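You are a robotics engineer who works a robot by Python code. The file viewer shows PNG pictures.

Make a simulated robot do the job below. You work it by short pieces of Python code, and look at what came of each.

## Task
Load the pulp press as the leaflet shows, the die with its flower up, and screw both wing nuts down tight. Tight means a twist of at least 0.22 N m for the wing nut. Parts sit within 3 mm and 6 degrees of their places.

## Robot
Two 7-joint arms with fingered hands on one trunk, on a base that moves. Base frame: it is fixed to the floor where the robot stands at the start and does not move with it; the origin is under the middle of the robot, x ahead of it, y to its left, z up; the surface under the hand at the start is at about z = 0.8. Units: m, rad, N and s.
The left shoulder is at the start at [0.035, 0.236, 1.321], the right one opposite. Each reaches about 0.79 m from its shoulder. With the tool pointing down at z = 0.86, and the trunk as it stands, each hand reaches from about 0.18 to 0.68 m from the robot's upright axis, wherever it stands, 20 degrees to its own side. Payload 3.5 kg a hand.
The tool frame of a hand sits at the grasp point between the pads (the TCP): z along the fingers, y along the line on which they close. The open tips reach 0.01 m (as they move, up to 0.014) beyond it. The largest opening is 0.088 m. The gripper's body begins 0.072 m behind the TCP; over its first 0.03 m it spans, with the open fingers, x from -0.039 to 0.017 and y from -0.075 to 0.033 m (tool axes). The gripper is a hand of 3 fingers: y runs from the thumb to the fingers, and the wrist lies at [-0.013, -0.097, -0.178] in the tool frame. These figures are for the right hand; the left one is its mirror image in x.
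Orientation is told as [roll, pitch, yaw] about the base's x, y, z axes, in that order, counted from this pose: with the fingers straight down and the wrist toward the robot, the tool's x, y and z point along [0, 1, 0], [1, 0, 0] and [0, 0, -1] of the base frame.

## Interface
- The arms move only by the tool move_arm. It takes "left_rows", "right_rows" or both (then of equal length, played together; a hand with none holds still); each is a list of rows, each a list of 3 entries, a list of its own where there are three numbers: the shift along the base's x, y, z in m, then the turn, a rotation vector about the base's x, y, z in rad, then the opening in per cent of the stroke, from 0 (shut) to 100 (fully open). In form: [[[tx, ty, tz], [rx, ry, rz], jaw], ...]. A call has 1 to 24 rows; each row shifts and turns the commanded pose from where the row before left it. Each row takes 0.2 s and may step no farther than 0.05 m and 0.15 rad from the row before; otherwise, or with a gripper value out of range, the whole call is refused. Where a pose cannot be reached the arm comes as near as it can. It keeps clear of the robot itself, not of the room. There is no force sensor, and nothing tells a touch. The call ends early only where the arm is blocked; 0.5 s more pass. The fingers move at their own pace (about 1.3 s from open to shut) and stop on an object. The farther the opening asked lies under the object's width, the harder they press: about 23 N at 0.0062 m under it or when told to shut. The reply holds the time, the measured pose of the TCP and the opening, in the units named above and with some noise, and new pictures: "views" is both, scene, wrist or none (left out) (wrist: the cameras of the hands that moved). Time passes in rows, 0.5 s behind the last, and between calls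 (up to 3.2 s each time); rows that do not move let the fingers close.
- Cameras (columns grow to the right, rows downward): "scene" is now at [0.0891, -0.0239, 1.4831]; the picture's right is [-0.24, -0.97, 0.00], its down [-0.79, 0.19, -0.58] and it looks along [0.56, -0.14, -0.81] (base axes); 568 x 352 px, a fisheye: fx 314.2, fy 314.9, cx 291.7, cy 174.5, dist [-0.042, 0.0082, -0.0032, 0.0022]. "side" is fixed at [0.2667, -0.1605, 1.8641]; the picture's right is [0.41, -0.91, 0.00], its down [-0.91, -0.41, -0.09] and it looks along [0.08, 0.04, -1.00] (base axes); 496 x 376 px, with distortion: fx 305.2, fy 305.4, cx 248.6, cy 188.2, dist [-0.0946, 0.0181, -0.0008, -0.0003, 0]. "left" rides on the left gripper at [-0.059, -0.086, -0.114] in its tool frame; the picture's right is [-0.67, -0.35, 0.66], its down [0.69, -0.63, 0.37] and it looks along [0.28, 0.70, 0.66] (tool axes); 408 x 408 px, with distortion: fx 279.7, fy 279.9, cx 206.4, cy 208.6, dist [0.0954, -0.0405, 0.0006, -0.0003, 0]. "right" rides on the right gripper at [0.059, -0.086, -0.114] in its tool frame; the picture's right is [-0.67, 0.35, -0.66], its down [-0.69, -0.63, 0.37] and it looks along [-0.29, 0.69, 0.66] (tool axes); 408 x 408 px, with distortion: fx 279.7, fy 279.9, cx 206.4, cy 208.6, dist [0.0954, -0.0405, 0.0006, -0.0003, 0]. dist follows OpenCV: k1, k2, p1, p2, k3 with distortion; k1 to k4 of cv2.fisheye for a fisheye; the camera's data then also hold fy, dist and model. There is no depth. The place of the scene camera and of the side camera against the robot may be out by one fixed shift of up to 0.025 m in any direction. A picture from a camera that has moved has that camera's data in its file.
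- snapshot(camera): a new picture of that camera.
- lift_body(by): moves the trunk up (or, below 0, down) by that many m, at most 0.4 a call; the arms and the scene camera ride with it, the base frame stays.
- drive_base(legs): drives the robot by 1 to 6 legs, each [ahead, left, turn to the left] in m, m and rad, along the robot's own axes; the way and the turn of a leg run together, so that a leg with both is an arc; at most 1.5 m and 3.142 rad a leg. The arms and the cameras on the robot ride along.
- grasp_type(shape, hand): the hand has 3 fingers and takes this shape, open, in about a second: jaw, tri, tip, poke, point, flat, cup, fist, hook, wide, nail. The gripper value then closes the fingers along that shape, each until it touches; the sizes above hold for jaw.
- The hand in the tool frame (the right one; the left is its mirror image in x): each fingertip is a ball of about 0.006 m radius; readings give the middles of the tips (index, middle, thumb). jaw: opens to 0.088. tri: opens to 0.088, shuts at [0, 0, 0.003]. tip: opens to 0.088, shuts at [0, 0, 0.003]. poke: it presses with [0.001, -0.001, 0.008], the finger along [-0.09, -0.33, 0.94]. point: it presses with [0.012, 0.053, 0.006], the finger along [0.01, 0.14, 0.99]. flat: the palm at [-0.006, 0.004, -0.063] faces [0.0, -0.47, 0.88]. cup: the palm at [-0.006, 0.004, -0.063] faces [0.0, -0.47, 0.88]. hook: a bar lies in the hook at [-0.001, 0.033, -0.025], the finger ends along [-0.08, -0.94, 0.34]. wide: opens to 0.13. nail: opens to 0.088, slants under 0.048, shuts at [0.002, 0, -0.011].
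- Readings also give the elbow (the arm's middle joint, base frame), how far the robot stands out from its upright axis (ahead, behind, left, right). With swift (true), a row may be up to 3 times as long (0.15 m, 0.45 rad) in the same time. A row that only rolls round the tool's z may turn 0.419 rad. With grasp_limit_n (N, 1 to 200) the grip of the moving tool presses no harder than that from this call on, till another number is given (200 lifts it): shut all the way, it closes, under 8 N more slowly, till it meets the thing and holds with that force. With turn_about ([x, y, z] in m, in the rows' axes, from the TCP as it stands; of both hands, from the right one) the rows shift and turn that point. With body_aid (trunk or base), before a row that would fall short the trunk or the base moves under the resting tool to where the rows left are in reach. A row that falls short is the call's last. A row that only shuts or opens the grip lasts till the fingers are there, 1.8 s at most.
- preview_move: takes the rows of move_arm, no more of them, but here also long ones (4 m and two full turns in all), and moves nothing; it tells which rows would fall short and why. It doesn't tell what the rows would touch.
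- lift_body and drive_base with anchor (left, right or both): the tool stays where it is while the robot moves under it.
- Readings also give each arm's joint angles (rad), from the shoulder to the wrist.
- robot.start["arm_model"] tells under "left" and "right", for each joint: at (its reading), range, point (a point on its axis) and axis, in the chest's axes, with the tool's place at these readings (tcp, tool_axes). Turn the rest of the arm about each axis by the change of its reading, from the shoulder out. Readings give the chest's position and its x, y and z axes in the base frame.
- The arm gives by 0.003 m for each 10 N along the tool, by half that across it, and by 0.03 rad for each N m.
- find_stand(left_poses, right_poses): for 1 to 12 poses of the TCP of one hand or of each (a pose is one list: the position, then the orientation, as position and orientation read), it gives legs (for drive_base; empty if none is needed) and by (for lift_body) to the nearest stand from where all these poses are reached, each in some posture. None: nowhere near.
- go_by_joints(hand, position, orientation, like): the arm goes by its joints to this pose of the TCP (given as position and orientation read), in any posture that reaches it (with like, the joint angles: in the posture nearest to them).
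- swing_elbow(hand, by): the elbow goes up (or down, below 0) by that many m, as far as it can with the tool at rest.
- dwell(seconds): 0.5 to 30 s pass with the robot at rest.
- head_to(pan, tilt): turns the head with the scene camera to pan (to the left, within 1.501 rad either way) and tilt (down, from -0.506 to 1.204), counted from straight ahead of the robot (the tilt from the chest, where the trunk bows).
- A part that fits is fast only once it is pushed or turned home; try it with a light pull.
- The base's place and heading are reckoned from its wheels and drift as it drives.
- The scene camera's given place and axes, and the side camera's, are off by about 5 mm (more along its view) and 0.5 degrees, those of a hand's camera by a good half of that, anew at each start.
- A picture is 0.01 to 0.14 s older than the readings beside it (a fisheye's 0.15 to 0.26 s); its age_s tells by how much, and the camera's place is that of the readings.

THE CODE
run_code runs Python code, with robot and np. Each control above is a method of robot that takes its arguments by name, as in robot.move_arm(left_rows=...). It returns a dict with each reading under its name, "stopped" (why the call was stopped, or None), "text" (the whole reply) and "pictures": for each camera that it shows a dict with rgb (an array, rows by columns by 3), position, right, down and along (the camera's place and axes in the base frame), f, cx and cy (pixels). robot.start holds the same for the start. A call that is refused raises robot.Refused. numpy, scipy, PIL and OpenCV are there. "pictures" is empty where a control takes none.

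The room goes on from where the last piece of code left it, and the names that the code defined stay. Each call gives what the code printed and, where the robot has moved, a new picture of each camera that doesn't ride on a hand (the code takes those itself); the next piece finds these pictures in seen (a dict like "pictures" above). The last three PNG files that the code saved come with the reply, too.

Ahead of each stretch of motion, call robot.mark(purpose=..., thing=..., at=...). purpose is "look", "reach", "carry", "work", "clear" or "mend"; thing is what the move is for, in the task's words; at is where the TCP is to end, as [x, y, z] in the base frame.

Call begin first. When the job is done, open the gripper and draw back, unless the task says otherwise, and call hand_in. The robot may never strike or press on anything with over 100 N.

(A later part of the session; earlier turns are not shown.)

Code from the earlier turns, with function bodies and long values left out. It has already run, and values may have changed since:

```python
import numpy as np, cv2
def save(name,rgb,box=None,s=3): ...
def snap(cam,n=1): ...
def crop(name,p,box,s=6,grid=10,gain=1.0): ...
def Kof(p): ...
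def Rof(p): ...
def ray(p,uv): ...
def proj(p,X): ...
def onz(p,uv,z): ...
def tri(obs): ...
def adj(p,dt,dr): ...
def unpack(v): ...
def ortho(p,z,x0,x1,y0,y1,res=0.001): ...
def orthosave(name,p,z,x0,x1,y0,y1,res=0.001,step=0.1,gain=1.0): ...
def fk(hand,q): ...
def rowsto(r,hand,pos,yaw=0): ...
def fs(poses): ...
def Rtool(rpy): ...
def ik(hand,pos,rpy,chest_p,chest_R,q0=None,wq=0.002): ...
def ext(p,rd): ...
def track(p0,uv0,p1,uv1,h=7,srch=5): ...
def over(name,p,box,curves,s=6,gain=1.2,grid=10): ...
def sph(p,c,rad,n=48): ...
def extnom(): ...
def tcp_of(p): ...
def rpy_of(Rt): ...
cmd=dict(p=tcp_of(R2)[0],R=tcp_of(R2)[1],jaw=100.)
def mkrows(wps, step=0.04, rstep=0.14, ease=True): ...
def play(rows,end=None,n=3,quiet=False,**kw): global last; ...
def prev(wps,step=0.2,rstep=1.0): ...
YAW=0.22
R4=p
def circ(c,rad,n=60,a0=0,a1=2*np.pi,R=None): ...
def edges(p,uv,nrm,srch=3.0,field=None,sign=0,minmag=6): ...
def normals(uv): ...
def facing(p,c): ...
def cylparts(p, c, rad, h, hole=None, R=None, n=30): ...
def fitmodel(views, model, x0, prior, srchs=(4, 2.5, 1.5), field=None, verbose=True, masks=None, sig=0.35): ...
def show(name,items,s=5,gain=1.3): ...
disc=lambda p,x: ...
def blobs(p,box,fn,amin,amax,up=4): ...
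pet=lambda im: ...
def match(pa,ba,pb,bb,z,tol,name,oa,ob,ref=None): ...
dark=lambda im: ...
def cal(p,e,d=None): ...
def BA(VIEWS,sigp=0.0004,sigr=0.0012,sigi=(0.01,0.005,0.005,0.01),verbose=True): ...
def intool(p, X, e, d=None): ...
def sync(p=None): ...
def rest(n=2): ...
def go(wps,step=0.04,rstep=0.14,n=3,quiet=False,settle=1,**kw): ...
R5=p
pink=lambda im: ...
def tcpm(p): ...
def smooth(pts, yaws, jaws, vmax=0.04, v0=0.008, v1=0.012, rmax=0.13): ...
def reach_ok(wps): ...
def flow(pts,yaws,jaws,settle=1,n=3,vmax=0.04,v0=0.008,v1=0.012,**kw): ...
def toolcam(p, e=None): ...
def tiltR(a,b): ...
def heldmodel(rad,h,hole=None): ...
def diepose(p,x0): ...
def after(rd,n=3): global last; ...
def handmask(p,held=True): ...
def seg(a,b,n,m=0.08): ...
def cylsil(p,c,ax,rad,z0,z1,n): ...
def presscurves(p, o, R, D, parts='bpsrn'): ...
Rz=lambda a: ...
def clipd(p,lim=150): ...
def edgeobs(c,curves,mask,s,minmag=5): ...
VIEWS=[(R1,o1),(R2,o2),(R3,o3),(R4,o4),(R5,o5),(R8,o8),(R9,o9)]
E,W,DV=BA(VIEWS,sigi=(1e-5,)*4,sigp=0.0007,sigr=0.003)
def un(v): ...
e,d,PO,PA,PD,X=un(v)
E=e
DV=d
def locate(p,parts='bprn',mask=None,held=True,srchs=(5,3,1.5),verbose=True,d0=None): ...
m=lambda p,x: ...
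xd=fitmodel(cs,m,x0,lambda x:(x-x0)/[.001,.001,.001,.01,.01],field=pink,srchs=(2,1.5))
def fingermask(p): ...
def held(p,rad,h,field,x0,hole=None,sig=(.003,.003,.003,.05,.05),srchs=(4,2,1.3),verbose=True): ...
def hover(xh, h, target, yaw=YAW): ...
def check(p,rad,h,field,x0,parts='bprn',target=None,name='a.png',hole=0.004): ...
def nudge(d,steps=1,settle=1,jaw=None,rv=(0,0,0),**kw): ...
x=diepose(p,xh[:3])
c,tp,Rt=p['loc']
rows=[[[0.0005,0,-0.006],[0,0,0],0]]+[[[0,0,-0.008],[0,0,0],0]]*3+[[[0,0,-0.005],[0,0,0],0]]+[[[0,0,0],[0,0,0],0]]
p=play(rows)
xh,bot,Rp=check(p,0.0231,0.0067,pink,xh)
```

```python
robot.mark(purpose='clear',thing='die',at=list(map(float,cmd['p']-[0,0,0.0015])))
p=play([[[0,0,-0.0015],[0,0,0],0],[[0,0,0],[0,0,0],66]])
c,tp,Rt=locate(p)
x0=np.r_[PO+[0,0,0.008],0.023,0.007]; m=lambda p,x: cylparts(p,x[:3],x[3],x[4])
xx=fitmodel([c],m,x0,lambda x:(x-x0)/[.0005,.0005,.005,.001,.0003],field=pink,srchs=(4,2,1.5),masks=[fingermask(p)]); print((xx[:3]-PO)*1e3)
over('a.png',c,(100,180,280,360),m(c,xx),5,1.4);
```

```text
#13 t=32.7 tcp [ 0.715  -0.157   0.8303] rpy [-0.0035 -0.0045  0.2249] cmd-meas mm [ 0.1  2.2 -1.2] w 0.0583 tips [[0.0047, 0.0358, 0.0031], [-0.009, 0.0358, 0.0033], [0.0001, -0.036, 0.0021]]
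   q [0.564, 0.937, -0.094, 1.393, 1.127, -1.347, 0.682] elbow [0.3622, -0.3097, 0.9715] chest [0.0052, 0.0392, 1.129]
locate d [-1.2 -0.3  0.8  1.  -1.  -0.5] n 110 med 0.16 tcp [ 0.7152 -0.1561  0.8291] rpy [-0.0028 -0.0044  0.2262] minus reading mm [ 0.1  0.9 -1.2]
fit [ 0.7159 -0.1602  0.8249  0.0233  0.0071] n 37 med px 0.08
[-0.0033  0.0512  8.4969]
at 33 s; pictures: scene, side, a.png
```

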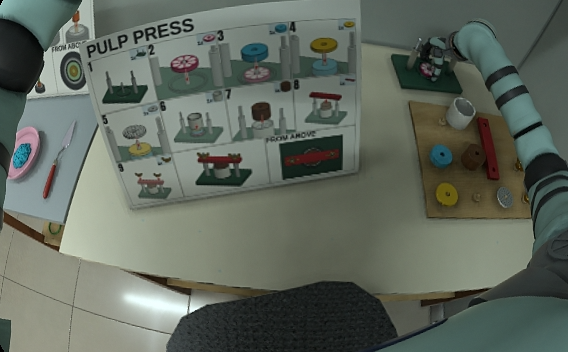

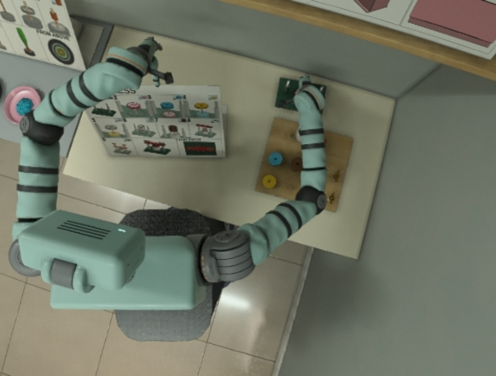

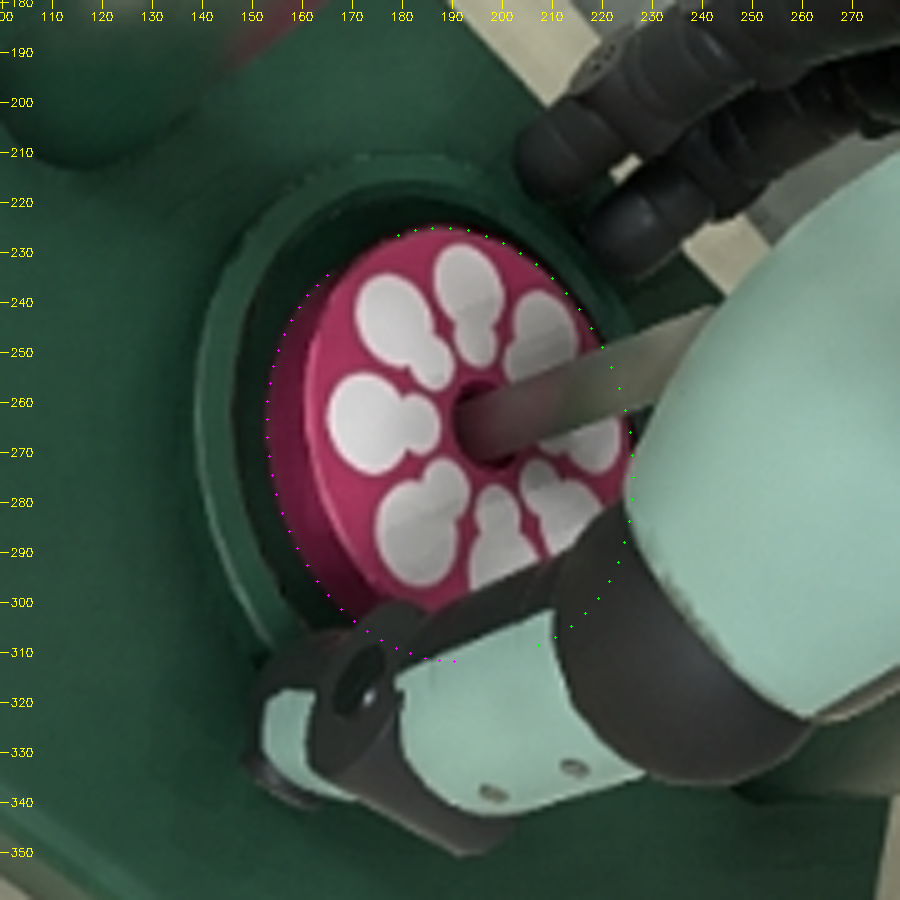

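```python
cmd['p']=tcpm(p)[0]+[0,0,-0.001]; cmd['R']=tcpm(p)[1]
c0=cmd['p'].copy(); B=W['blue']
robot.mark(purpose='clear',thing='die',at=list(map(float,c0+[0,0,0.055])))
w=smooth([c0+[0,0,0.04],c0+[-0.015,-0.003,0.062],(0.60,-0.165,0.90),B+[0.015,0,0.045],B+[0,0.001,0.025]],[YAW,YAW,0.35,0.6,0.6],[66,68,70,70,70],v0=0.012,v1=0.012)
print(len(w),reach_ok(w))
robot.mark(purpose='reach',thing='blue disc',at=list(map(float,B+[0,0.001,0.025])))
p=go(w,rstep=0.149,settle=1)
blue=lambda im:im[...,2]-im[...,0]
cs=[cal(VIEWS[i][0],E,DV[i]) for i in (2,3,4)]; mk=[None,fingermask(R4),fingermask(R5)]
x0=np.r_[B,0.023,0.012]
xb=fitmodel(cs,m,x0,lambda x:(x-x0)/[.001,.001,.001,.01,.01],field=blue,srchs=(3,2,1.5),masks=mk)
c=cal(p,E); x0=xb.copy()
xx=fitmodel([c],m,x0,lambda x:(x-x0)/[.003,.003,.0015,.0002,.0002],field=blue,srchs=(6,3,1.5),masks=[fingermask(p)])
over('a.png',c,(90,170,290,370),m(c,xx),5,1.3);
```

```text
11 True
#14 t=35.4 tcp [ 0.4658 -0.1632  0.8572] rpy [0.0019 0.0008 0.6005] cmd-meas mm [-2.3 -2.   1.3] w 0.0594 tips [[0.0047, 0.0358, 0.0031], [-0.0087, 0.0366, 0.0033], [0.0004, -0.0375, 0.0019]]
   q [-0.244, 0.944, 0.351, 2.351, 1.37, -1.477, 0.656] elbow [0.1836, -0.4158, 0.9666] chest [0.0047, 0.0389, 1.1311]
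fit [ 0.4636 -0.1666  0.8336  0.0225  0.013 ] n 140 med px 0.12
fit [ 0.4645 -0.1653  0.8328  0.0224  0.013 ] n 51 med px 0.07
at 35 s; pictures: scene, side, a.png
```

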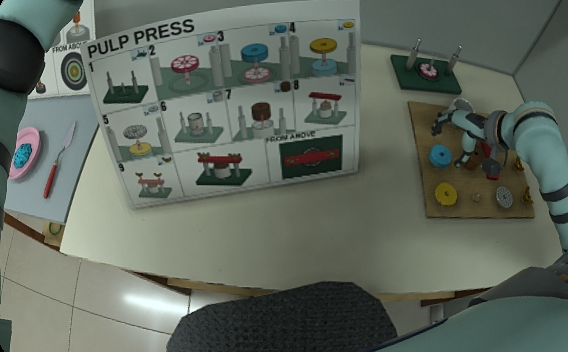

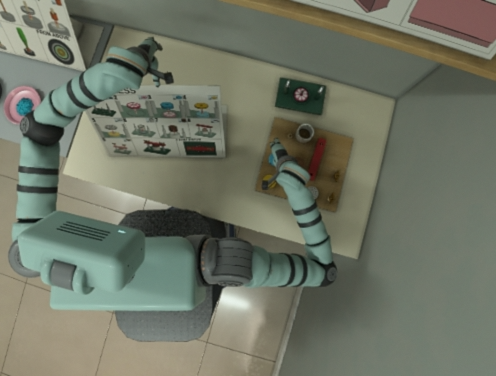

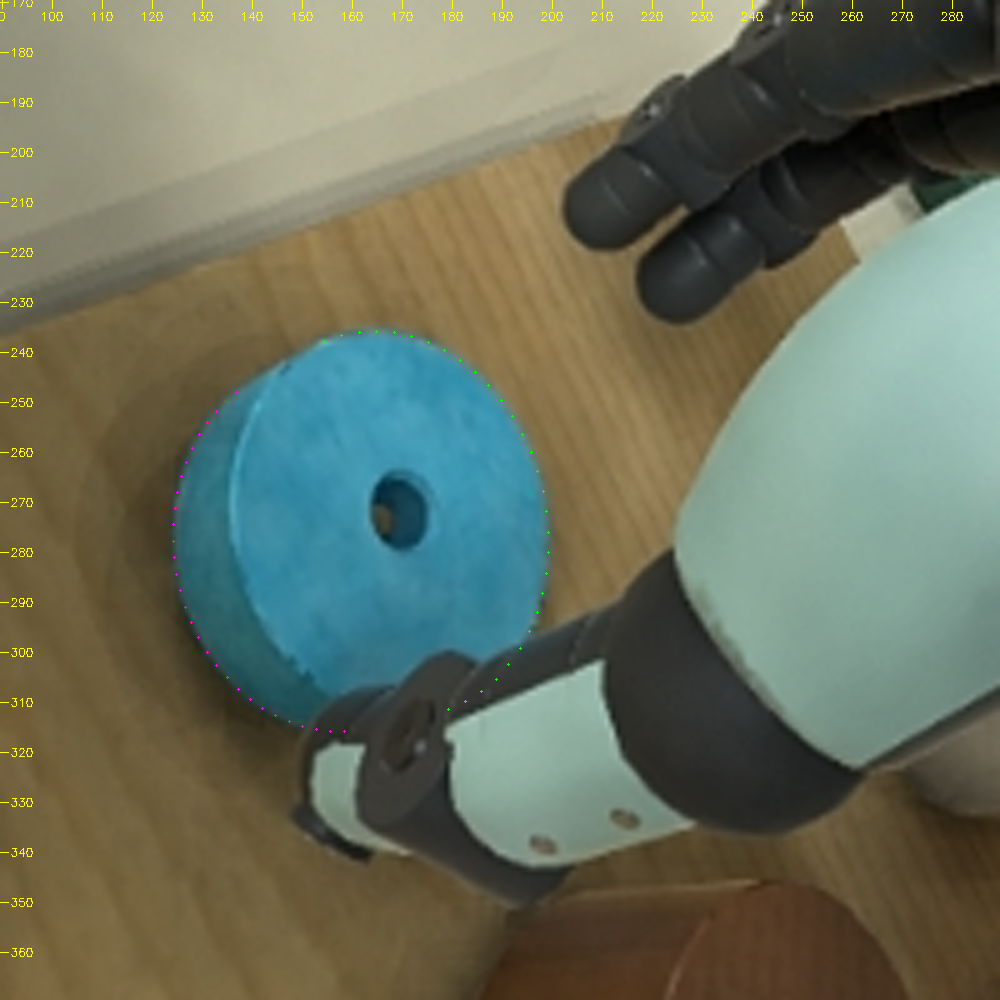

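```python
def grab(p,X,off,jaw_pre,force=10,steps=3):
    tp,Rt=tcp_of(p); d=np.array(X)-(tp+Rt@np.array(off)); print('delta mm',d*1e3)
    fr=np.array([0.45,0.35,0.2]) if steps==3 else np.ones(steps)/steps
    rows=[[[float(d[0]*(i==0)),float(d[1]*(i==0)),float(d[2]*f)],[0,0,0],cmd['jaw']] for i,f in enumerate(fr)]
    rows+=[[[0,0,0],[0,0,0],jaw_pre],[[0,0,0],[0,0,0],0]]
    return play(rows,grasp_limit_n=force)
pB0=p
p=grab(p,xx[:3],[-0.002,-0.0012,-0.003],62)
xh=held(p,0.0225,0.013,blue,[-0.002,-0.0012,-0.003,0,0])
tc=toolcam(p); over('a.png',tc,(120,180,270,340),heldmodel(0.0225,0.013,0.004)(tc,xh),6,1.3);
```

```text
delta mm [ -1.3927   0.2329 -27.4052]
#15 t=37.8 tcp [ 0.4636 -0.1636  0.8301] rpy [0.0023 0.0011 0.601 ] cmd-meas mm [-1.5 -1.4  1. ] w 0.0398 tips [[0.0049, 0.0249, 0.0025], [-0.0092, 0.0259, 0.003], [0.0006, -0.0271, 0.0022]]
   q [-0.257, 0.88, 0.297, 2.318, 1.283, -1.424, 0.588] elbow [0.1724, -0.4035, 0.9491] chest [0.005, 0.0391, 1.1311]
fit [-0.0023 -0.0018 -0.0029 -0.0008  0.0021] n 32 med px 0.04
at 38 s; pictures: scene, side, a.png
```

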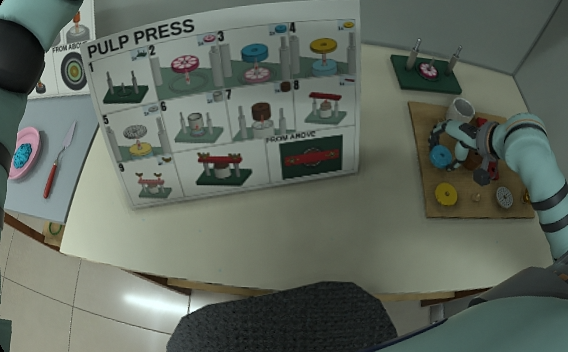

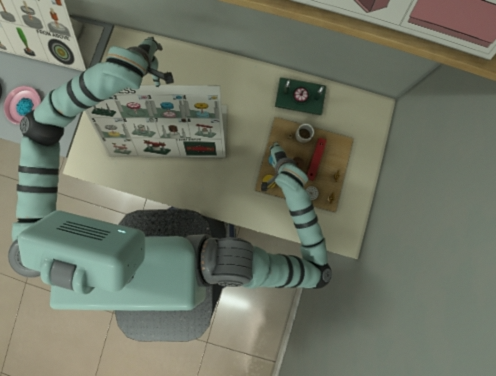

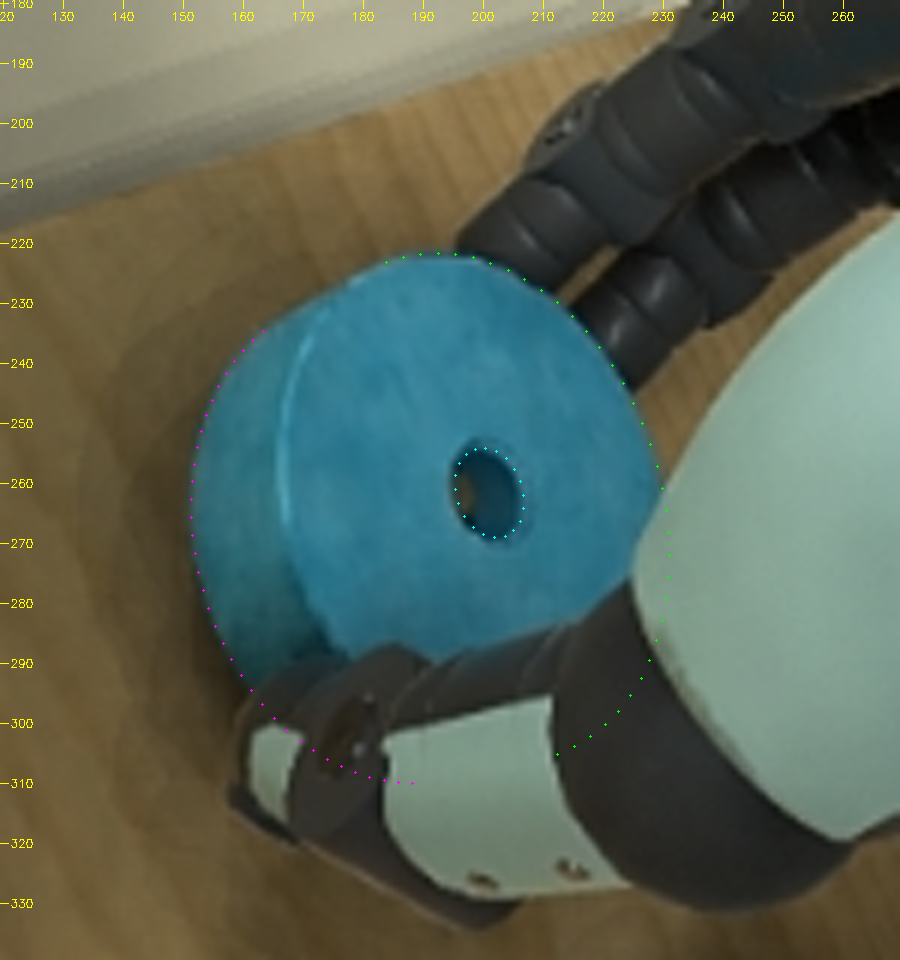

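```python
BIAS=np.array([-0.0009,0.0013,0.0016])
def hover(xh,h,target,yaw=YAW):
    return np.array(target)-Rtool([0,0,yaw])@(xh[:3]+BIAS-tiltR(xh[3],xh[4])[:,2]*(h+0.0013))
def check(p,rad,h,field,x0,parts='bprn',target=None,name='a.png',hole=0.004,sig=(.003,.003,.001,.05,.05)):
    c,tp,Rt=locate(p,parts); xh=held(p,rad,h,field,x0,sig=sig); Rp=Rt@tiltR(xh[3],xh[4]); top=tp+Rt@xh[:3]; bot=top+Rt@BIAS-Rp[:,2]*(h+0.0013)
    target=PO if target is None else target
    print('bottom minus target mm',np.round((bot-target)*1e3,1),'axis',Rp[:,2])
    over(name,c,(60,150,280,380),presscurves(c,PO,Rz(PA),PD,parts)+cylparts(c,top,rad,h,hole,Rp),4,1.4)
    return xh,bot-target,Rp
def resync(p): cmd['p'],cmd['R']=tcpm(p)
def carry(tg,y0,thing,zc=0.895,lift=0.018):
    c=cmd['p'].copy(); zc=max(zc,tg[2]+0.012); u=(tg-c)*[1,1,0]; u/=np.linalg.norm(u); back=np.array([np.cos(YAW),np.sin(YAW),0])
    robot.mark(purpose='carry',thing=thing,at=list(map(float,tg)))
    mid=(c+tg-0.06*back)/2; mid[2]=zc
    a=c+0.02*u; a[2]=c[2]+0.7*(zc-c[2])
    return flow([c+[0,0,lift],a,mid,tg-0.05*back+[0,0,zc-tg[2]],tg-0.006*back+[0,0,0.008],tg],[y0,y0-0.02,(y0+YAW)/2,YAW,YAW,YAW],[0]*6,v0=0.008,v1=0.005,settle=1)
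resync(p); xB=xh.copy()
tg=hover(xh,0.013,PO+[0,0,0.0555]); print(tg)
p=carry(tg,0.6,'blue disc')
xh,er,Rp=check(p,0.0225,0.013,blue,xB)
```

```text
[ 0.7156 -0.1571  0.8849]
#16 t=40.4 tcp [ 0.7137 -0.1587  0.8884] rpy [-0.002   0.0025  0.222 ] cmd-meas mm [ 2.   1.6 -3.5] w 0.0376 tips [[0.0055, 0.023, 0.0027], [-0.01, 0.0247, 0.0029], [-0.0003, -0.0262, 0.0026]]
   q [0.611, 1.018, -0.07, 1.466, 1.251, -1.504, 0.771] elbow [0.3692, -0.3175, 0.998] chest [0.0046, 0.04, 1.1288]
locate d [-1.9  0.6  1.3  0.5  0.9  0.1] n 124 med 0.18 tcp [ 0.7135 -0.1583  0.8862] rpy [-0.0024  0.0015  0.222 ] minus reading mm [-0.2  0.2 -2.1]
fit [-0.0031 -0.0017 -0.0027  0.0062 -0.0083] n 30 med px 0.07
bottom minus target mm [-2.  -2.2 56.6] axis [0.0051 0.0121 0.9999]
at 40 s; pictures: scene, side, a.png
```

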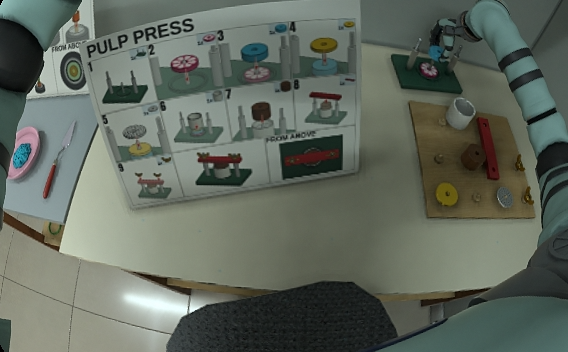

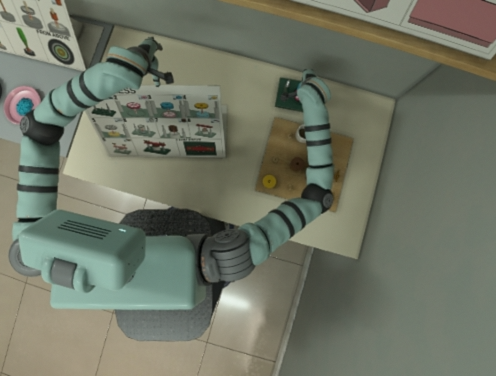

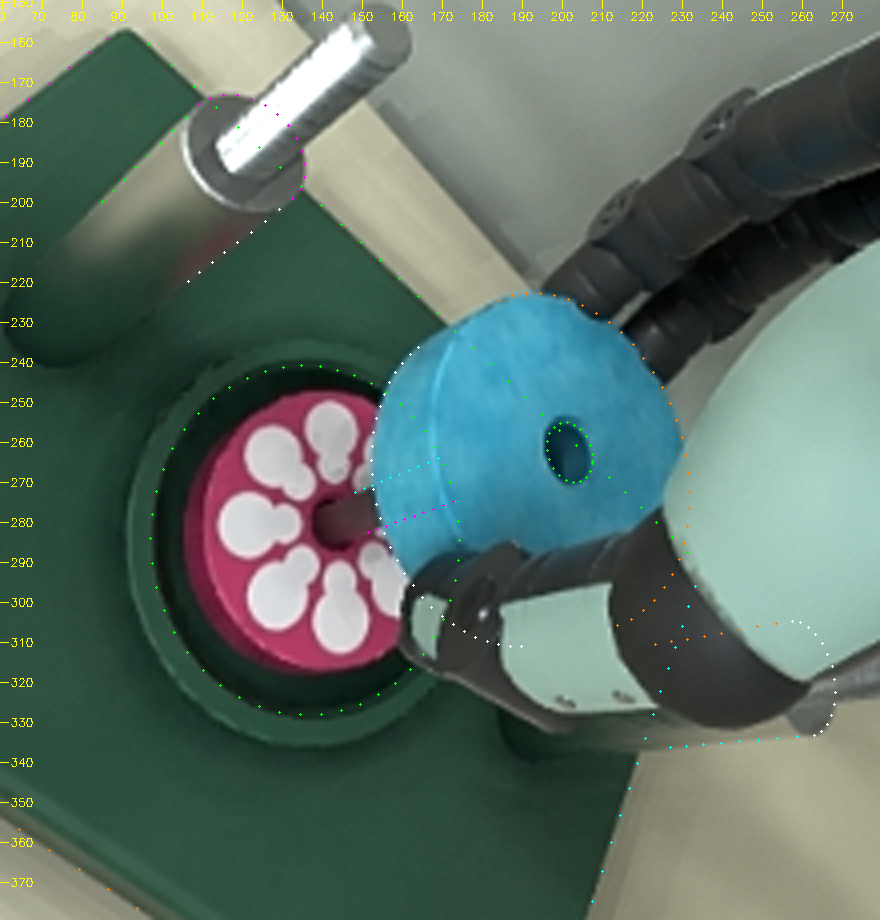

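```python
p=nudge([-er[0],-er[1],-0.005])
xh,er,Rp=check(p,0.0225,0.013,blue,xB)
```

```text
#17 t=41.1 tcp [ 0.7148 -0.1569  0.8821] rpy [-0.004   0.0021  0.2218] cmd-meas mm [ 2.8  2.  -2.2] w 0.0376 tips [[0.0055, 0.023, 0.0027], [-0.01, 0.0247, 0.0029], [-0.0003, -0.0262, 0.0026]]
   q [0.614, 1.007, -0.077, 1.452, 1.236, -1.489, 0.763] elbow [0.3685, -0.3112, 0.9972] chest [0.0047, 0.0401, 1.1288]
locate d [-1.  -0.2  1.3  1.2  1.2  0.9] n 120 med 0.17 tcp [ 0.7156 -0.1563  0.8807] rpy [-0.0037  0.0003  0.2216] minus reading mm [ 0.2  0.3 -1.3]
fit [-0.0032 -0.0019 -0.0029  0.0045  0.0009] n 29 med px 0.07
bottom minus target mm [-0.  -0.2 51.3] axis [0.0041 0.0038 1.    ]
at 41 s; pictures: scene, side, a.png
```

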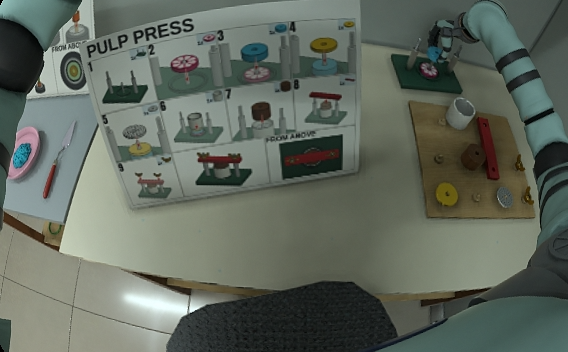

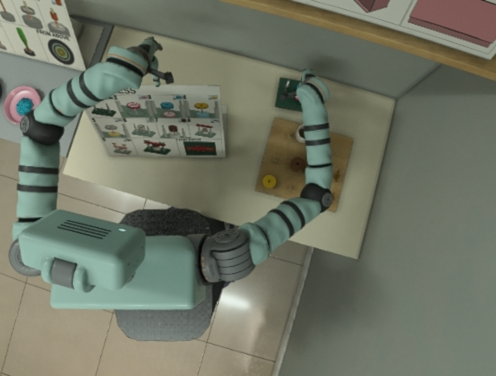

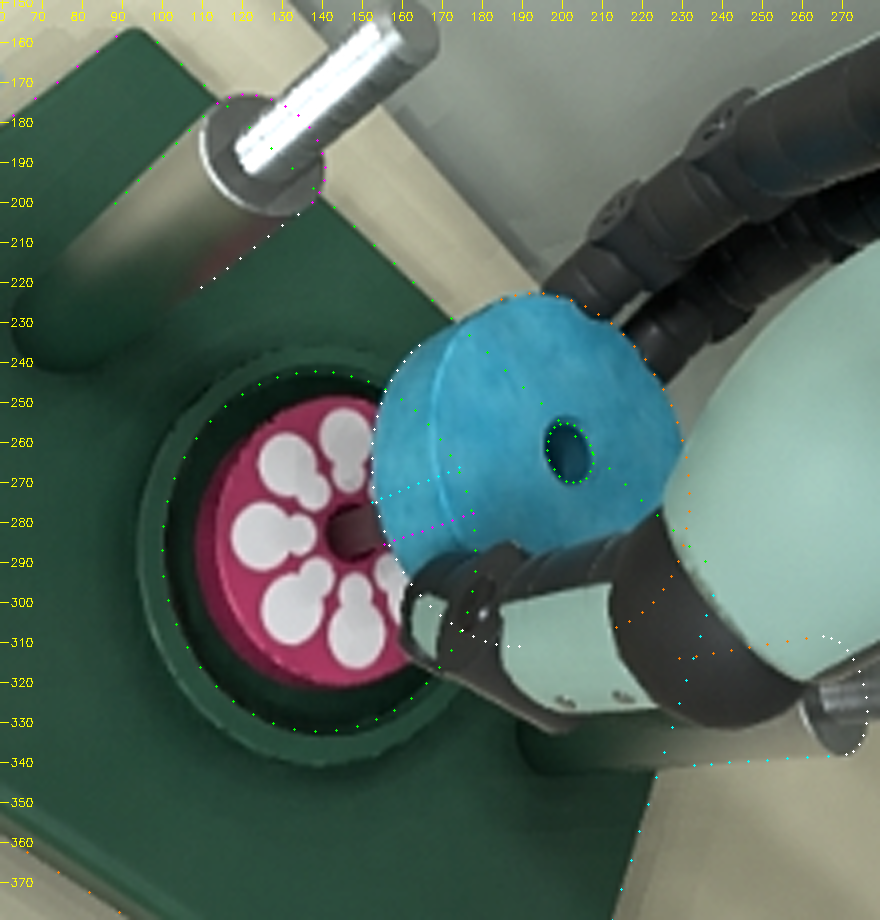

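```python
def thread(rad,h,field,x0,er,zfinal,first=0.010,parts='bprn'):
    p=play([[[float(-er[0]),float(-er[1]),-0.002],[0,0,0],0]]+[[[0,0,-(first-0.002)/2],[0,0,0],0]]*2)
    xh,e2,Rp=check(p,rad,h,field,x0,parts,name='b.png')
    if abs((er[2]-e2[2])-first)>0.0025 or np.hypot(*Rp[:2,2])>0.08: print('did not follow'); return p,xh,e2
    dz=e2[2]-zfinal; n=max(1,int(np.ceil((dz-0.004)/0.009)))
    p=play([[[float(-e2[0]*0.5/n),float(-e2[1]*0.5/n),float(-(dz-0.004)/n)],[0,0,0],0]]*n+[[[0,0,-0.004],[0,0,0],0]])
    xh,e3,Rp=check(p,rad,h,field,xh,parts); return p,xh,e3
p,xh,er=thread(0.0225,0.013,blue,xB,er,0.009)
```

```text
#18 t=42.1 tcp [ 0.7153 -0.1574  0.871 ] rpy [-0.0025  0.0015  0.2221] cmd-meas mm [ 2.3  2.6 -1.1] w 0.0376 tips [[0.0055, 0.023, 0.0027], [-0.01, 0.0247, 0.0029], [-0.0003, -0.0262, 0.0026]]
   q [0.602, 0.995, -0.082, 1.443, 1.213, -1.461, 0.749] elbow [0.3683, -0.3134, 0.9937] chest [0.0045, 0.04, 1.1288]
locate d [-1.6 -0.8  0.3  0.9  1.2  0.2] n 118 med 0.17 tcp [ 0.7153 -0.1559  0.8701] rpy [-0.0028  0.      0.222 ] minus reading mm [ 0.3  1.5 -1.3]
fit [-0.0034 -0.0019 -0.0029  0.0007  0.0031] n 29 med px 0.06
bottom minus target mm [-0.3  0.1 40.7] axis [ 0.0008 -0.0001  1.    ]
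#19 t=43.3 tcp [ 0.7165 -0.1582  0.8401] rpy [-0.0018  0.0015  0.2213] cmd-meas mm [ 1.2  3.4 -1.9] w 0.0371 tips [[0.0055, 0.023, 0.0027], [-0.01, 0.0247, 0.0029], [-0.0003, -0.0262, 0.0026]]
   q [0.578, 0.956, -0.099, 1.401, 1.154, -1.374, 0.703] elbow [0.3643, -0.3096, 0.9765] chest [0.0045, 0.0401, 1.1288]
locate d [-2.3 -0.4  0.4  1.3  0.4  0.2] n 121 med 0.18 tcp [ 0.716  -0.1564  0.8385] rpy [-0.0014  0.0003  0.2219] minus reading mm [-0.5  0.9 -2. ]
fit [-0.0034 -0.0019 -0.0028  0.0147 -0.0136] n 27 med px 0.07
bottom minus target mm [ 0.3 -0.7  9.1] axis [0.0113 0.0179 0.9998]
at 43 s; pictures: scene, side, b.png, a.png
```

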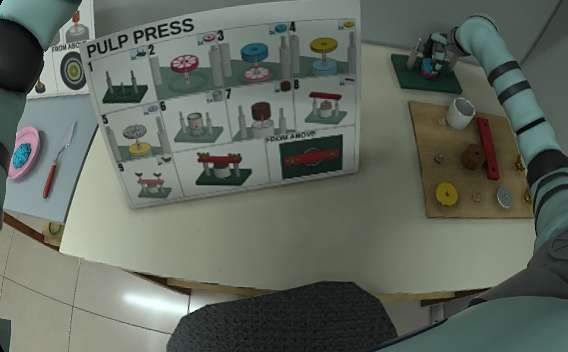

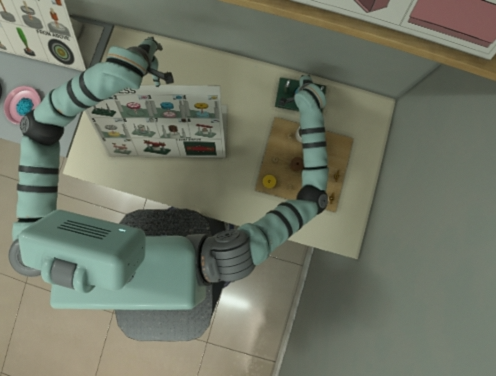

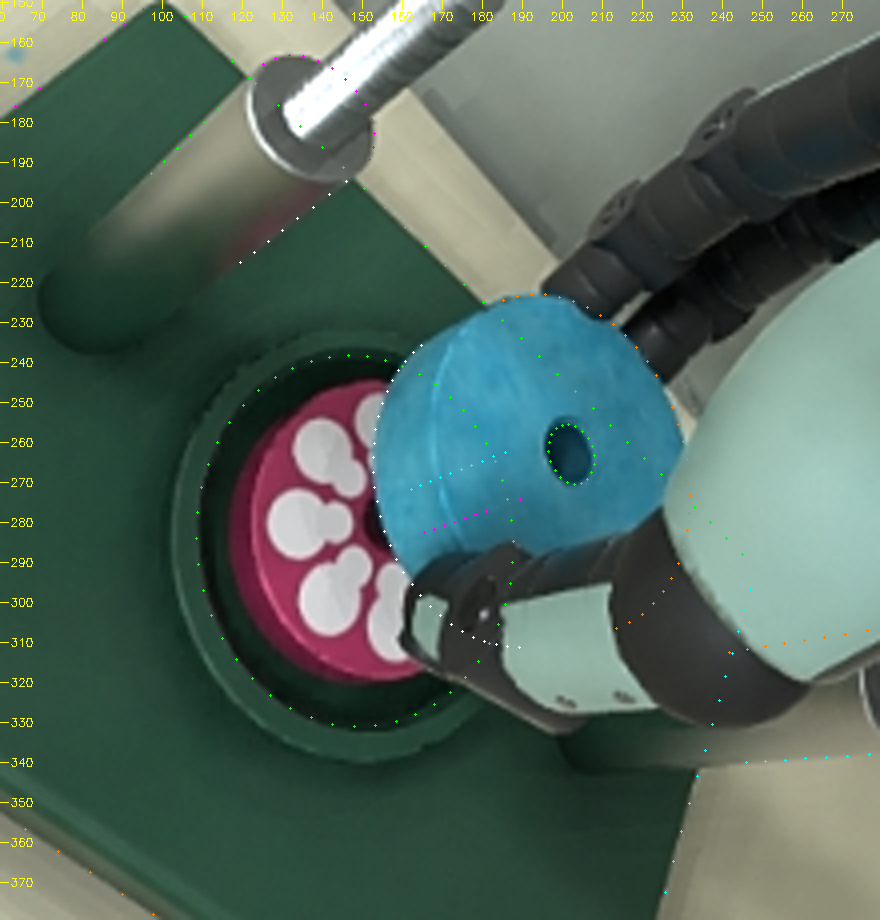

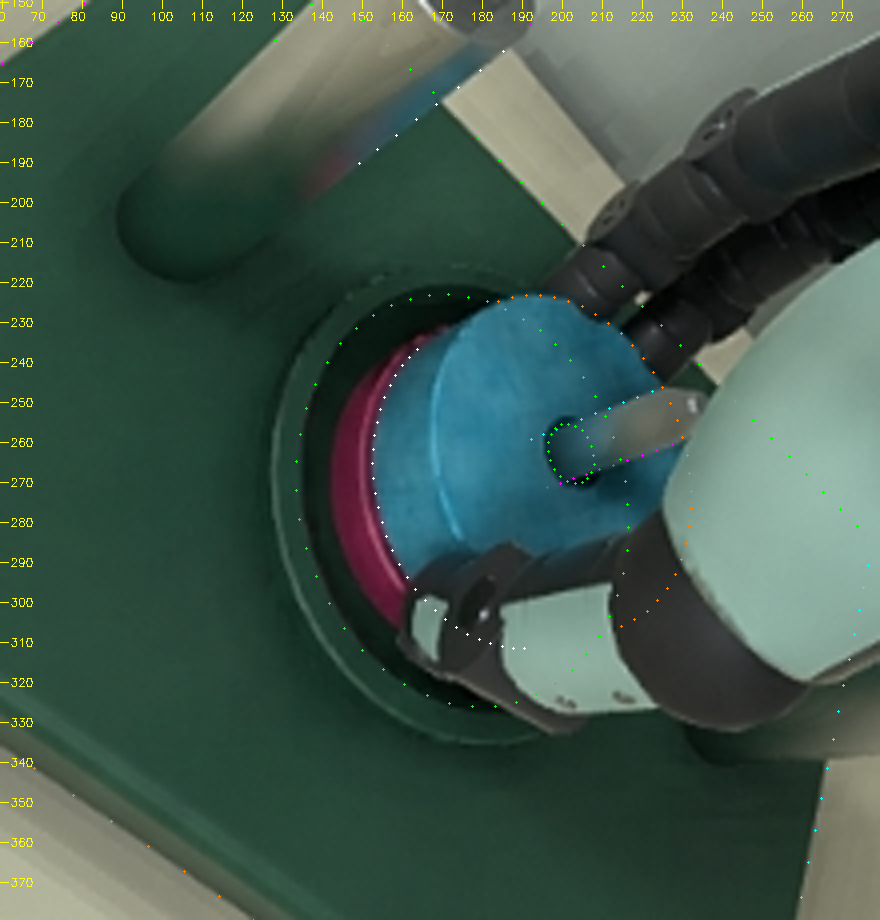

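```python
def release(rad,h,field,ztop,thing,jaw=66,dz=-0.0005,name='b.png'):
    robot.mark(purpose='clear',thing=thing,at=list(map(float,cmd['p']+[0,0,0.04])))
    p=play([[[0,0,dz],[0,0,0],0],[[0,0,0],[0,0,0],jaw]] if dz else [[[0,0,0],[0,0,0],jaw]])
    c,tp,Rt=locate(p); x0=np.r_[PO+[0,0,ztop],rad,h]
    xx=fitmodel([c],m,x0,lambda x:(x-x0)/[.0005,.0005,.005,.001,.0003],field=field,srchs=(4,2,1.5),masks=[fingermask(p)]); print('top minus PO mm',(xx[:3]-PO)*1e3)
    over(name,c,(100,180,280,360),m(c,xx),5,1.4); return p,xx
def fetch(T,yaw,jaw,thing,up=0.025,zc=0.90):
    c0=cmd['p'].copy(); T=np.array(T); zt=max(0.882,c0[2]+0.02); zc=max(zc,zt+0.008); back=np.array([np.cos(YAW),np.sin(YAW),0])
    u=(c0-T)*[1,1,0]; u/=np.linalg.norm(u); mid=(c0-0.04*back+T)/2; mid[2]=zc; y0=rpy_of(cmd['R'])[2]
    a=c0.copy(); a[2]=zt-0.008; b=c0-0.03*back; b[2]=zt+0.008; e=T+0.02*u; e[2]=max(T[2]+up+0.018,min(zc-0.015,T[2]+up+0.03))
    w=smooth([a,b,mid,e,T+[0,0,up]],[y0,y0,(y0+yaw)/2+0.1*np.sign(yaw-y0)*(abs(yaw-y0)>0.3),yaw,yaw],[cmd['jaw'],cmd['jaw'],jaw,jaw,jaw],v0=0.012,v1=0.012)
    if not reach_ok(w): print('not moved'); return None
    robot.mark(purpose='reach',thing=thing,at=list(map(float,T+[0,0,up])))
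    return go(w,rstep=0.149,settle=1)
p,xx=release(0.0228,0.013,blue,0.0225,'blue disc')
yellow=lambda im:(im[...,0]+im[...,1])*0.5-1.6*im[...,2]
cs=[cal(VIEWS[i][0],E,DV[i]) for i in (2,3,4)]
x0=np.r_[W['yel'],0.023,0.005]
xy=fitmodel(cs,m,x0,lambda x:(x-x0)/[.001,.001,.001,.01,.01],field=yellow,srchs=(3,2,1.5))
show('c.png',[(c,m(c,xy)) for c in cs],4)
if abs(xx[2]-PO[2]-0.0225)<0.002:
    resync(p)
    p=fetch(W['yel']+[0,0.002,0],1.0,68,'yellow disc')
    c=cal(p,E); x0=xy.copy()
    xx=fitmodel([c],m,x0,lambda x:(x-x0)/[.003,.003,.0015,.0002,.0002],field=yellow,srchs=(6,3,1.5),masks=[fingermask(p)])
    over('a.png',c,(90,170,290,370),m(c,xx),5,1.3);
```

```text
#20 t=44.7 tcp [ 0.7169 -0.1569  0.8402] rpy [-0.0025  0.0014  0.2213] cmd-meas mm [ 0.8  2.1 -2.5] w 0.0584 tips [[0.0049, 0.0343, 0.003], [-0.0088, 0.0348, 0.0024], [-0.001, -0.0361, 0.0028]]
   q [0.579, 0.953, -0.101, 1.398, 1.15, -1.374, 0.703] elbow [0.3598, -0.3101, 0.9759] chest [0.0045, 0.0401, 1.1288]
locate d [-2.4  0.   0.9  1.1  0.6 -0.2] n 115 med 0.15 tcp [ 0.7166 -0.1556  0.8381] rpy [-0.0026  0.0003  0.2219] minus reading mm [-0.1  1.1 -2.4]
fit [ 0.716  -0.16    0.8397  0.0228  0.013 ] n 39 med px 0.07
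top minus PO mm [ 0.0965  0.2344 23.3062]
fit [ 0.3852 -0.1773  0.8268  0.0228  0.0047] n 155 med px 0.17
#21 t=47.7 tcp [ 0.3844 -0.1716  0.8533] rpy [ 0.0005 -0.0009  0.9947] cmd-meas mm [ 0.1 -4.  -1. ] w 0.0596 tips [[0.0051, 0.0364, 0.0028], [-0.009, 0.036, 0.0032], [-0.001, -0.0361, 0.0028]]
   q [-0.469, 0.799, 0.513, 2.466, 1.663, -1.491, 0.124] elbow [0.108, -0.4154, 0.9597] chest [0.0048, 0.0386, 1.1292]
fit [ 0.3865 -0.1761  0.826   0.0227  0.0046] n 47 med px 0.21
at 48 s; pictures: scene, side, b.png, c.png, a.png
```

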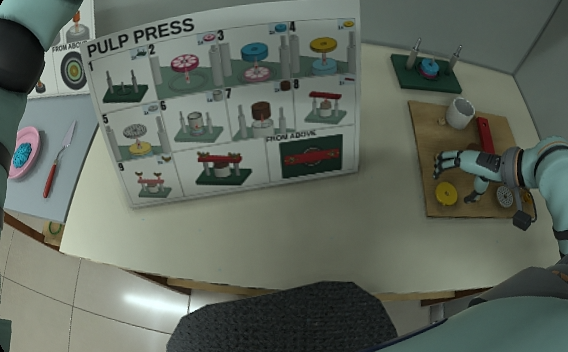

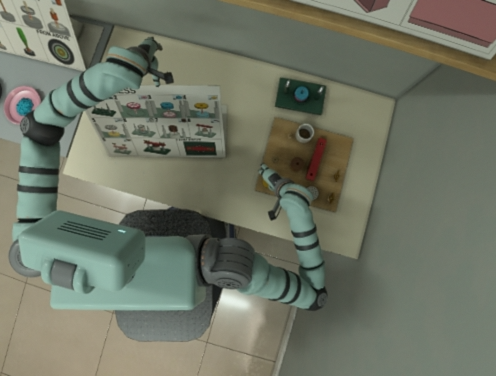

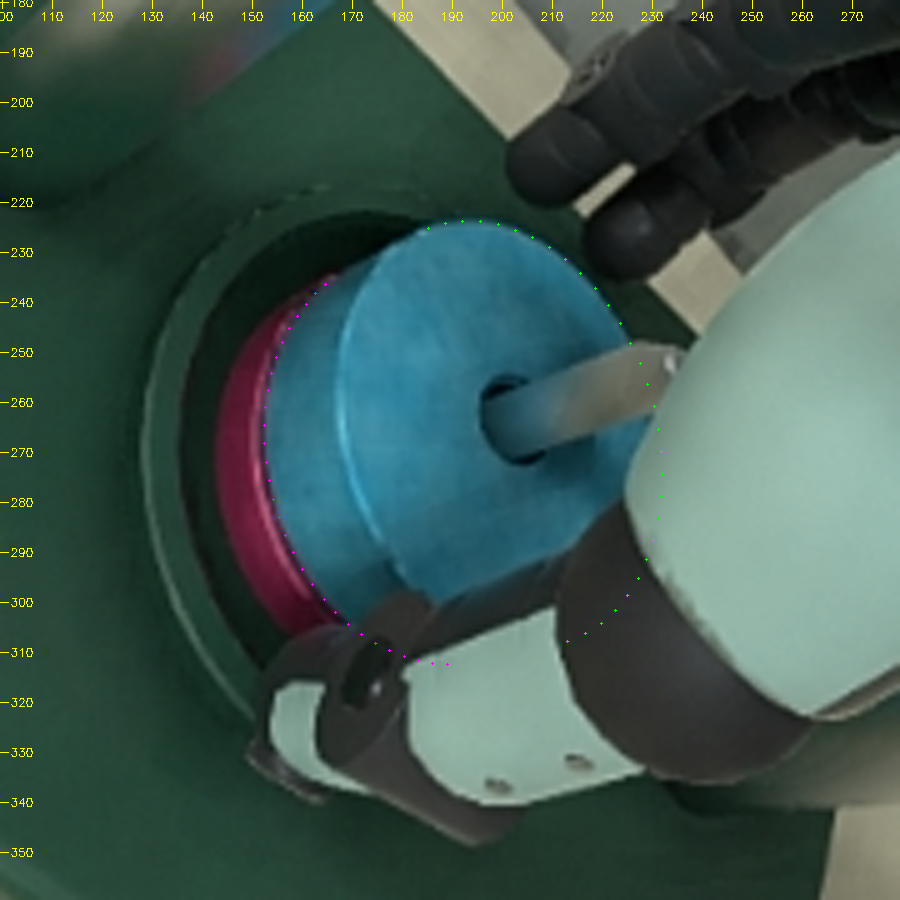

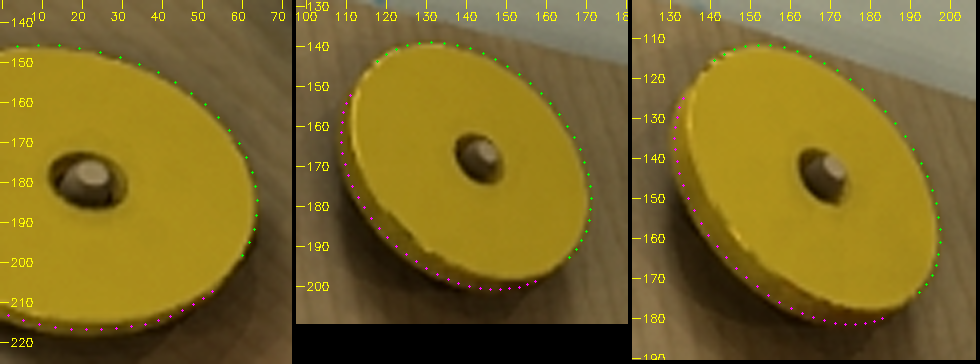

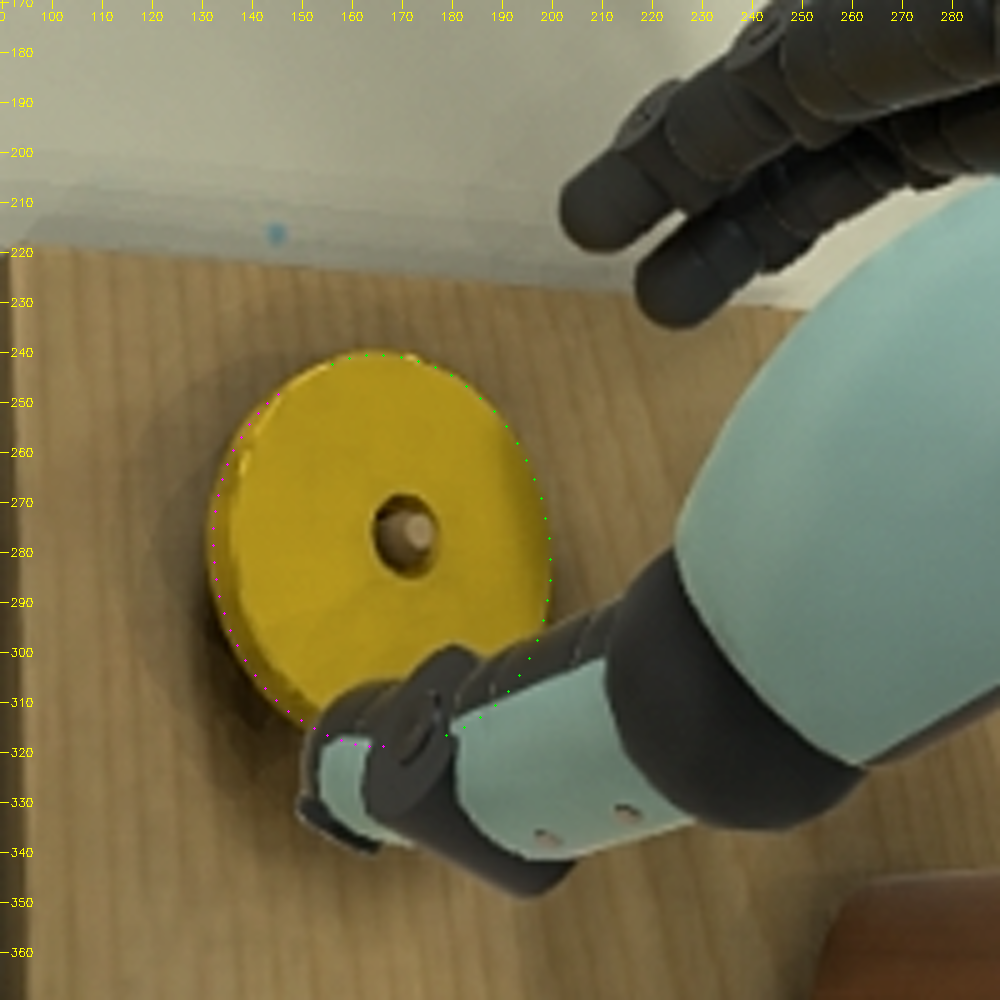

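```python
p=grab(p,xx[:3],[-0.002,-0.0012,-0.0005],62,force=10)
xh=held(p,0.0228,0.0047,yellow,[-0.002,-0.0012,-0.0005,0,0])
tc=toolcam(p); over('a.png',tc,(120,180,270,340),heldmodel(0.0228,0.0047,0.004)(tc,xh),6,1.3);
```

```text
delta mm [  1.1557  -2.4323 -27.8636]
#22 t=50.3 tcp [ 0.3854 -0.1779  0.8251] rpy [0.0027 0.0013 0.995 ] cmd-meas mm [ 0.3 -0.1 -0.7] w 0.0396 tips [[0.0053, 0.0253, 0.0027], [-0.0104, 0.0265, 0.0034], [0.0, -0.0262, 0.002]]
   q [-0.471, 0.735, 0.457, 2.41, 1.602, -1.459, 0.024] elbow [0.0978, -0.4097, 0.9472] chest [0.0047, 0.0387, 1.1293]
fit [-0.0014  0.0008  0.0012 -0.0032 -0.0127] n 35 med px 0.1
at 50 s; pictures: scene, side, a.png
```

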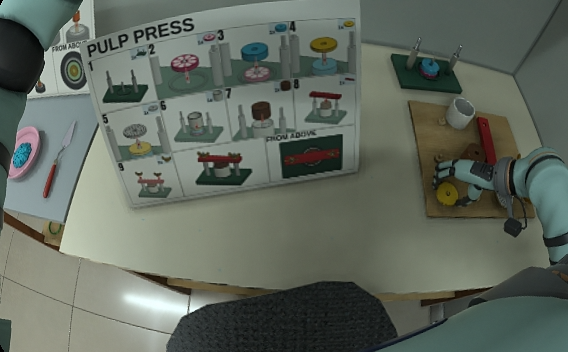

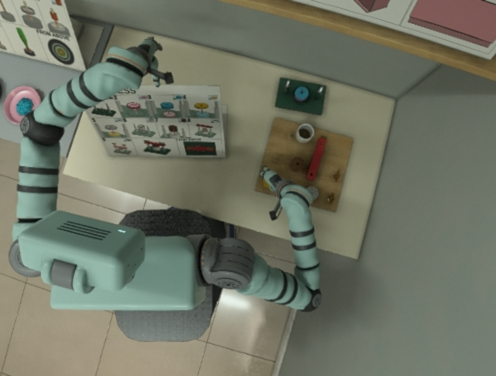

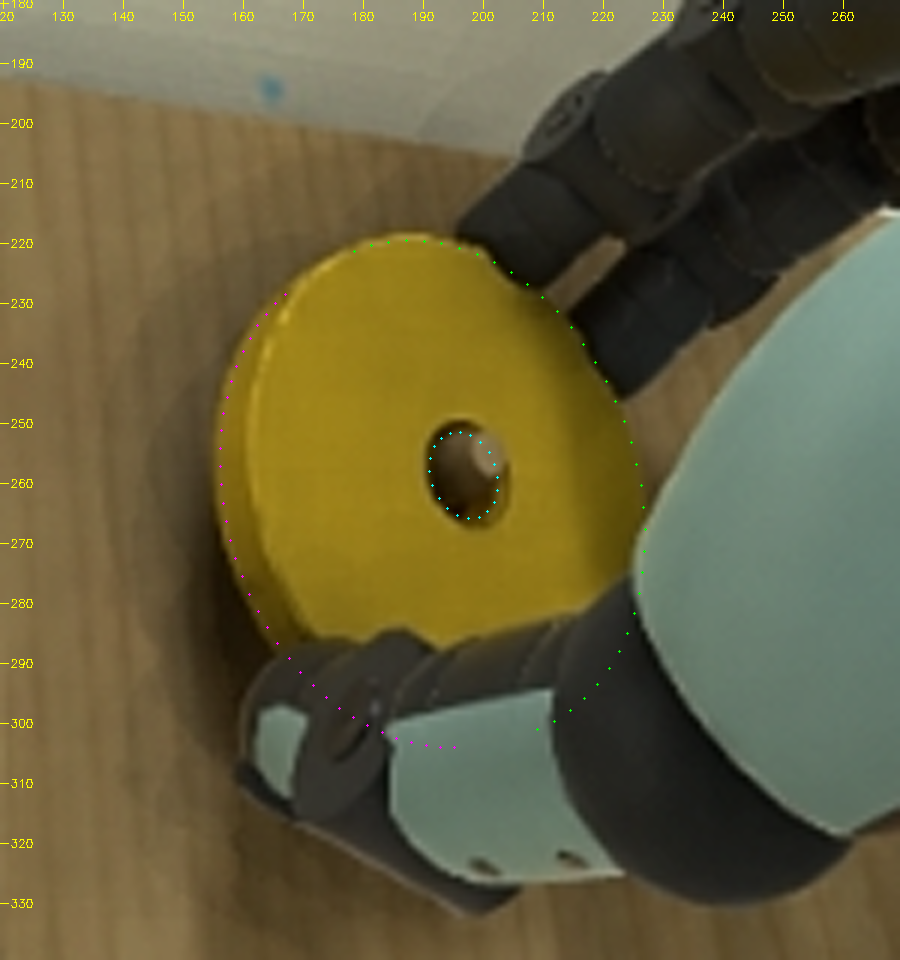

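```python
def held2(p,rad,h,field,x0,hole,sig=(.003,.003,.0005,.05,.05,.0005,.0005),verbose=True,srchs=(4,2,1.3)):
    tc=toolcam(p); x0=np.r_[x0[:5],rad,hole]
    mod=lambda p,x: cylparts(p,x[:3],x[5],h,x[6],tiltR(x[3],x[4]),n=36)
    return fitmodel([tc],mod,x0,lambda x:(x-x0)/np.array(sig),field=field,srchs=srchs,masks=[fingermask(p)],verbose=verbose)
xY=held2(p,0.0228,0.0047,yellow,[-0.001,-0.001,-0.0009,0,0],0.0046)
def check(p,rad,h,field,x0,parts='bprn',target=None,name='a.png',hole=0.0044):
    c,tp,Rt=locate(p,parts); xh=held2(p,rad,h,field,x0,hole); Rp=Rt@tiltR(xh[3],xh[4]); top=tp+Rt@xh[:3]; bot=top+Rt@BIAS-Rp[:,2]*(h+0.0013)
    target=PO if target is None else target
    print('bottom minus target mm',np.round((bot-target)*1e3,1),'axis',Rp[:,2])
    over(name,c,(60,150,280,380),presscurves(c,PO,Rz(PA),PD,parts)+cylparts(c,top,xh[5],h,xh[6],Rp),4,1.4)
    return xh,bot-target,Rp
resync(p)
tg=hover(xY,0.0047,PO+[0.001,0.001,0.055]); print(tg)
p=carry(tg,0.995,'yellow disc')
xh,er,Rp=check(p,xY[5],0.0047,yellow,xY)
```

```text
fit [-0.0006 -0.0007 -0.0009  0.0158 -0.0211  0.0227  0.0043] n 54 med px 0.11
[ 0.716  -0.1578  0.8781]
#23 t=53.6 tcp [ 0.716  -0.1579  0.877 ] rpy [-0.0035 -0.0048  0.2234] cmd-meas mm [0.  0.1 1.1] w 0.0386 tips [[0.0056, 0.0251, 0.0033], [-0.0092, 0.0245, 0.0035], [0.0004, -0.0277, 0.0029]]
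   q [0.6, 0.997, -0.072, 1.447, 1.218, -1.464, 0.742] elbow [0.3685, -0.3128, 0.9936] chest [0.0054, 0.0381, 1.1307]
locate d [-1.3  1.2  0.8  1.4 -0.1 -0.4] n 119 med 0.17 tcp [ 0.7156 -0.1579  0.8752] rpy [-0.0032 -0.0055  0.2247] minus reading mm [-0.6  0.4 -1.5]
fit [-0.0012 -0.002  -0.0009 -0.0286 -0.0259  0.0227  0.0041] n 54 med px 0.17
bottom minus target mm [-0.3  0.  52.1] axis [-0.0397  0.0207  0.999 ]
at 54 s; pictures: scene, side, a.png
```

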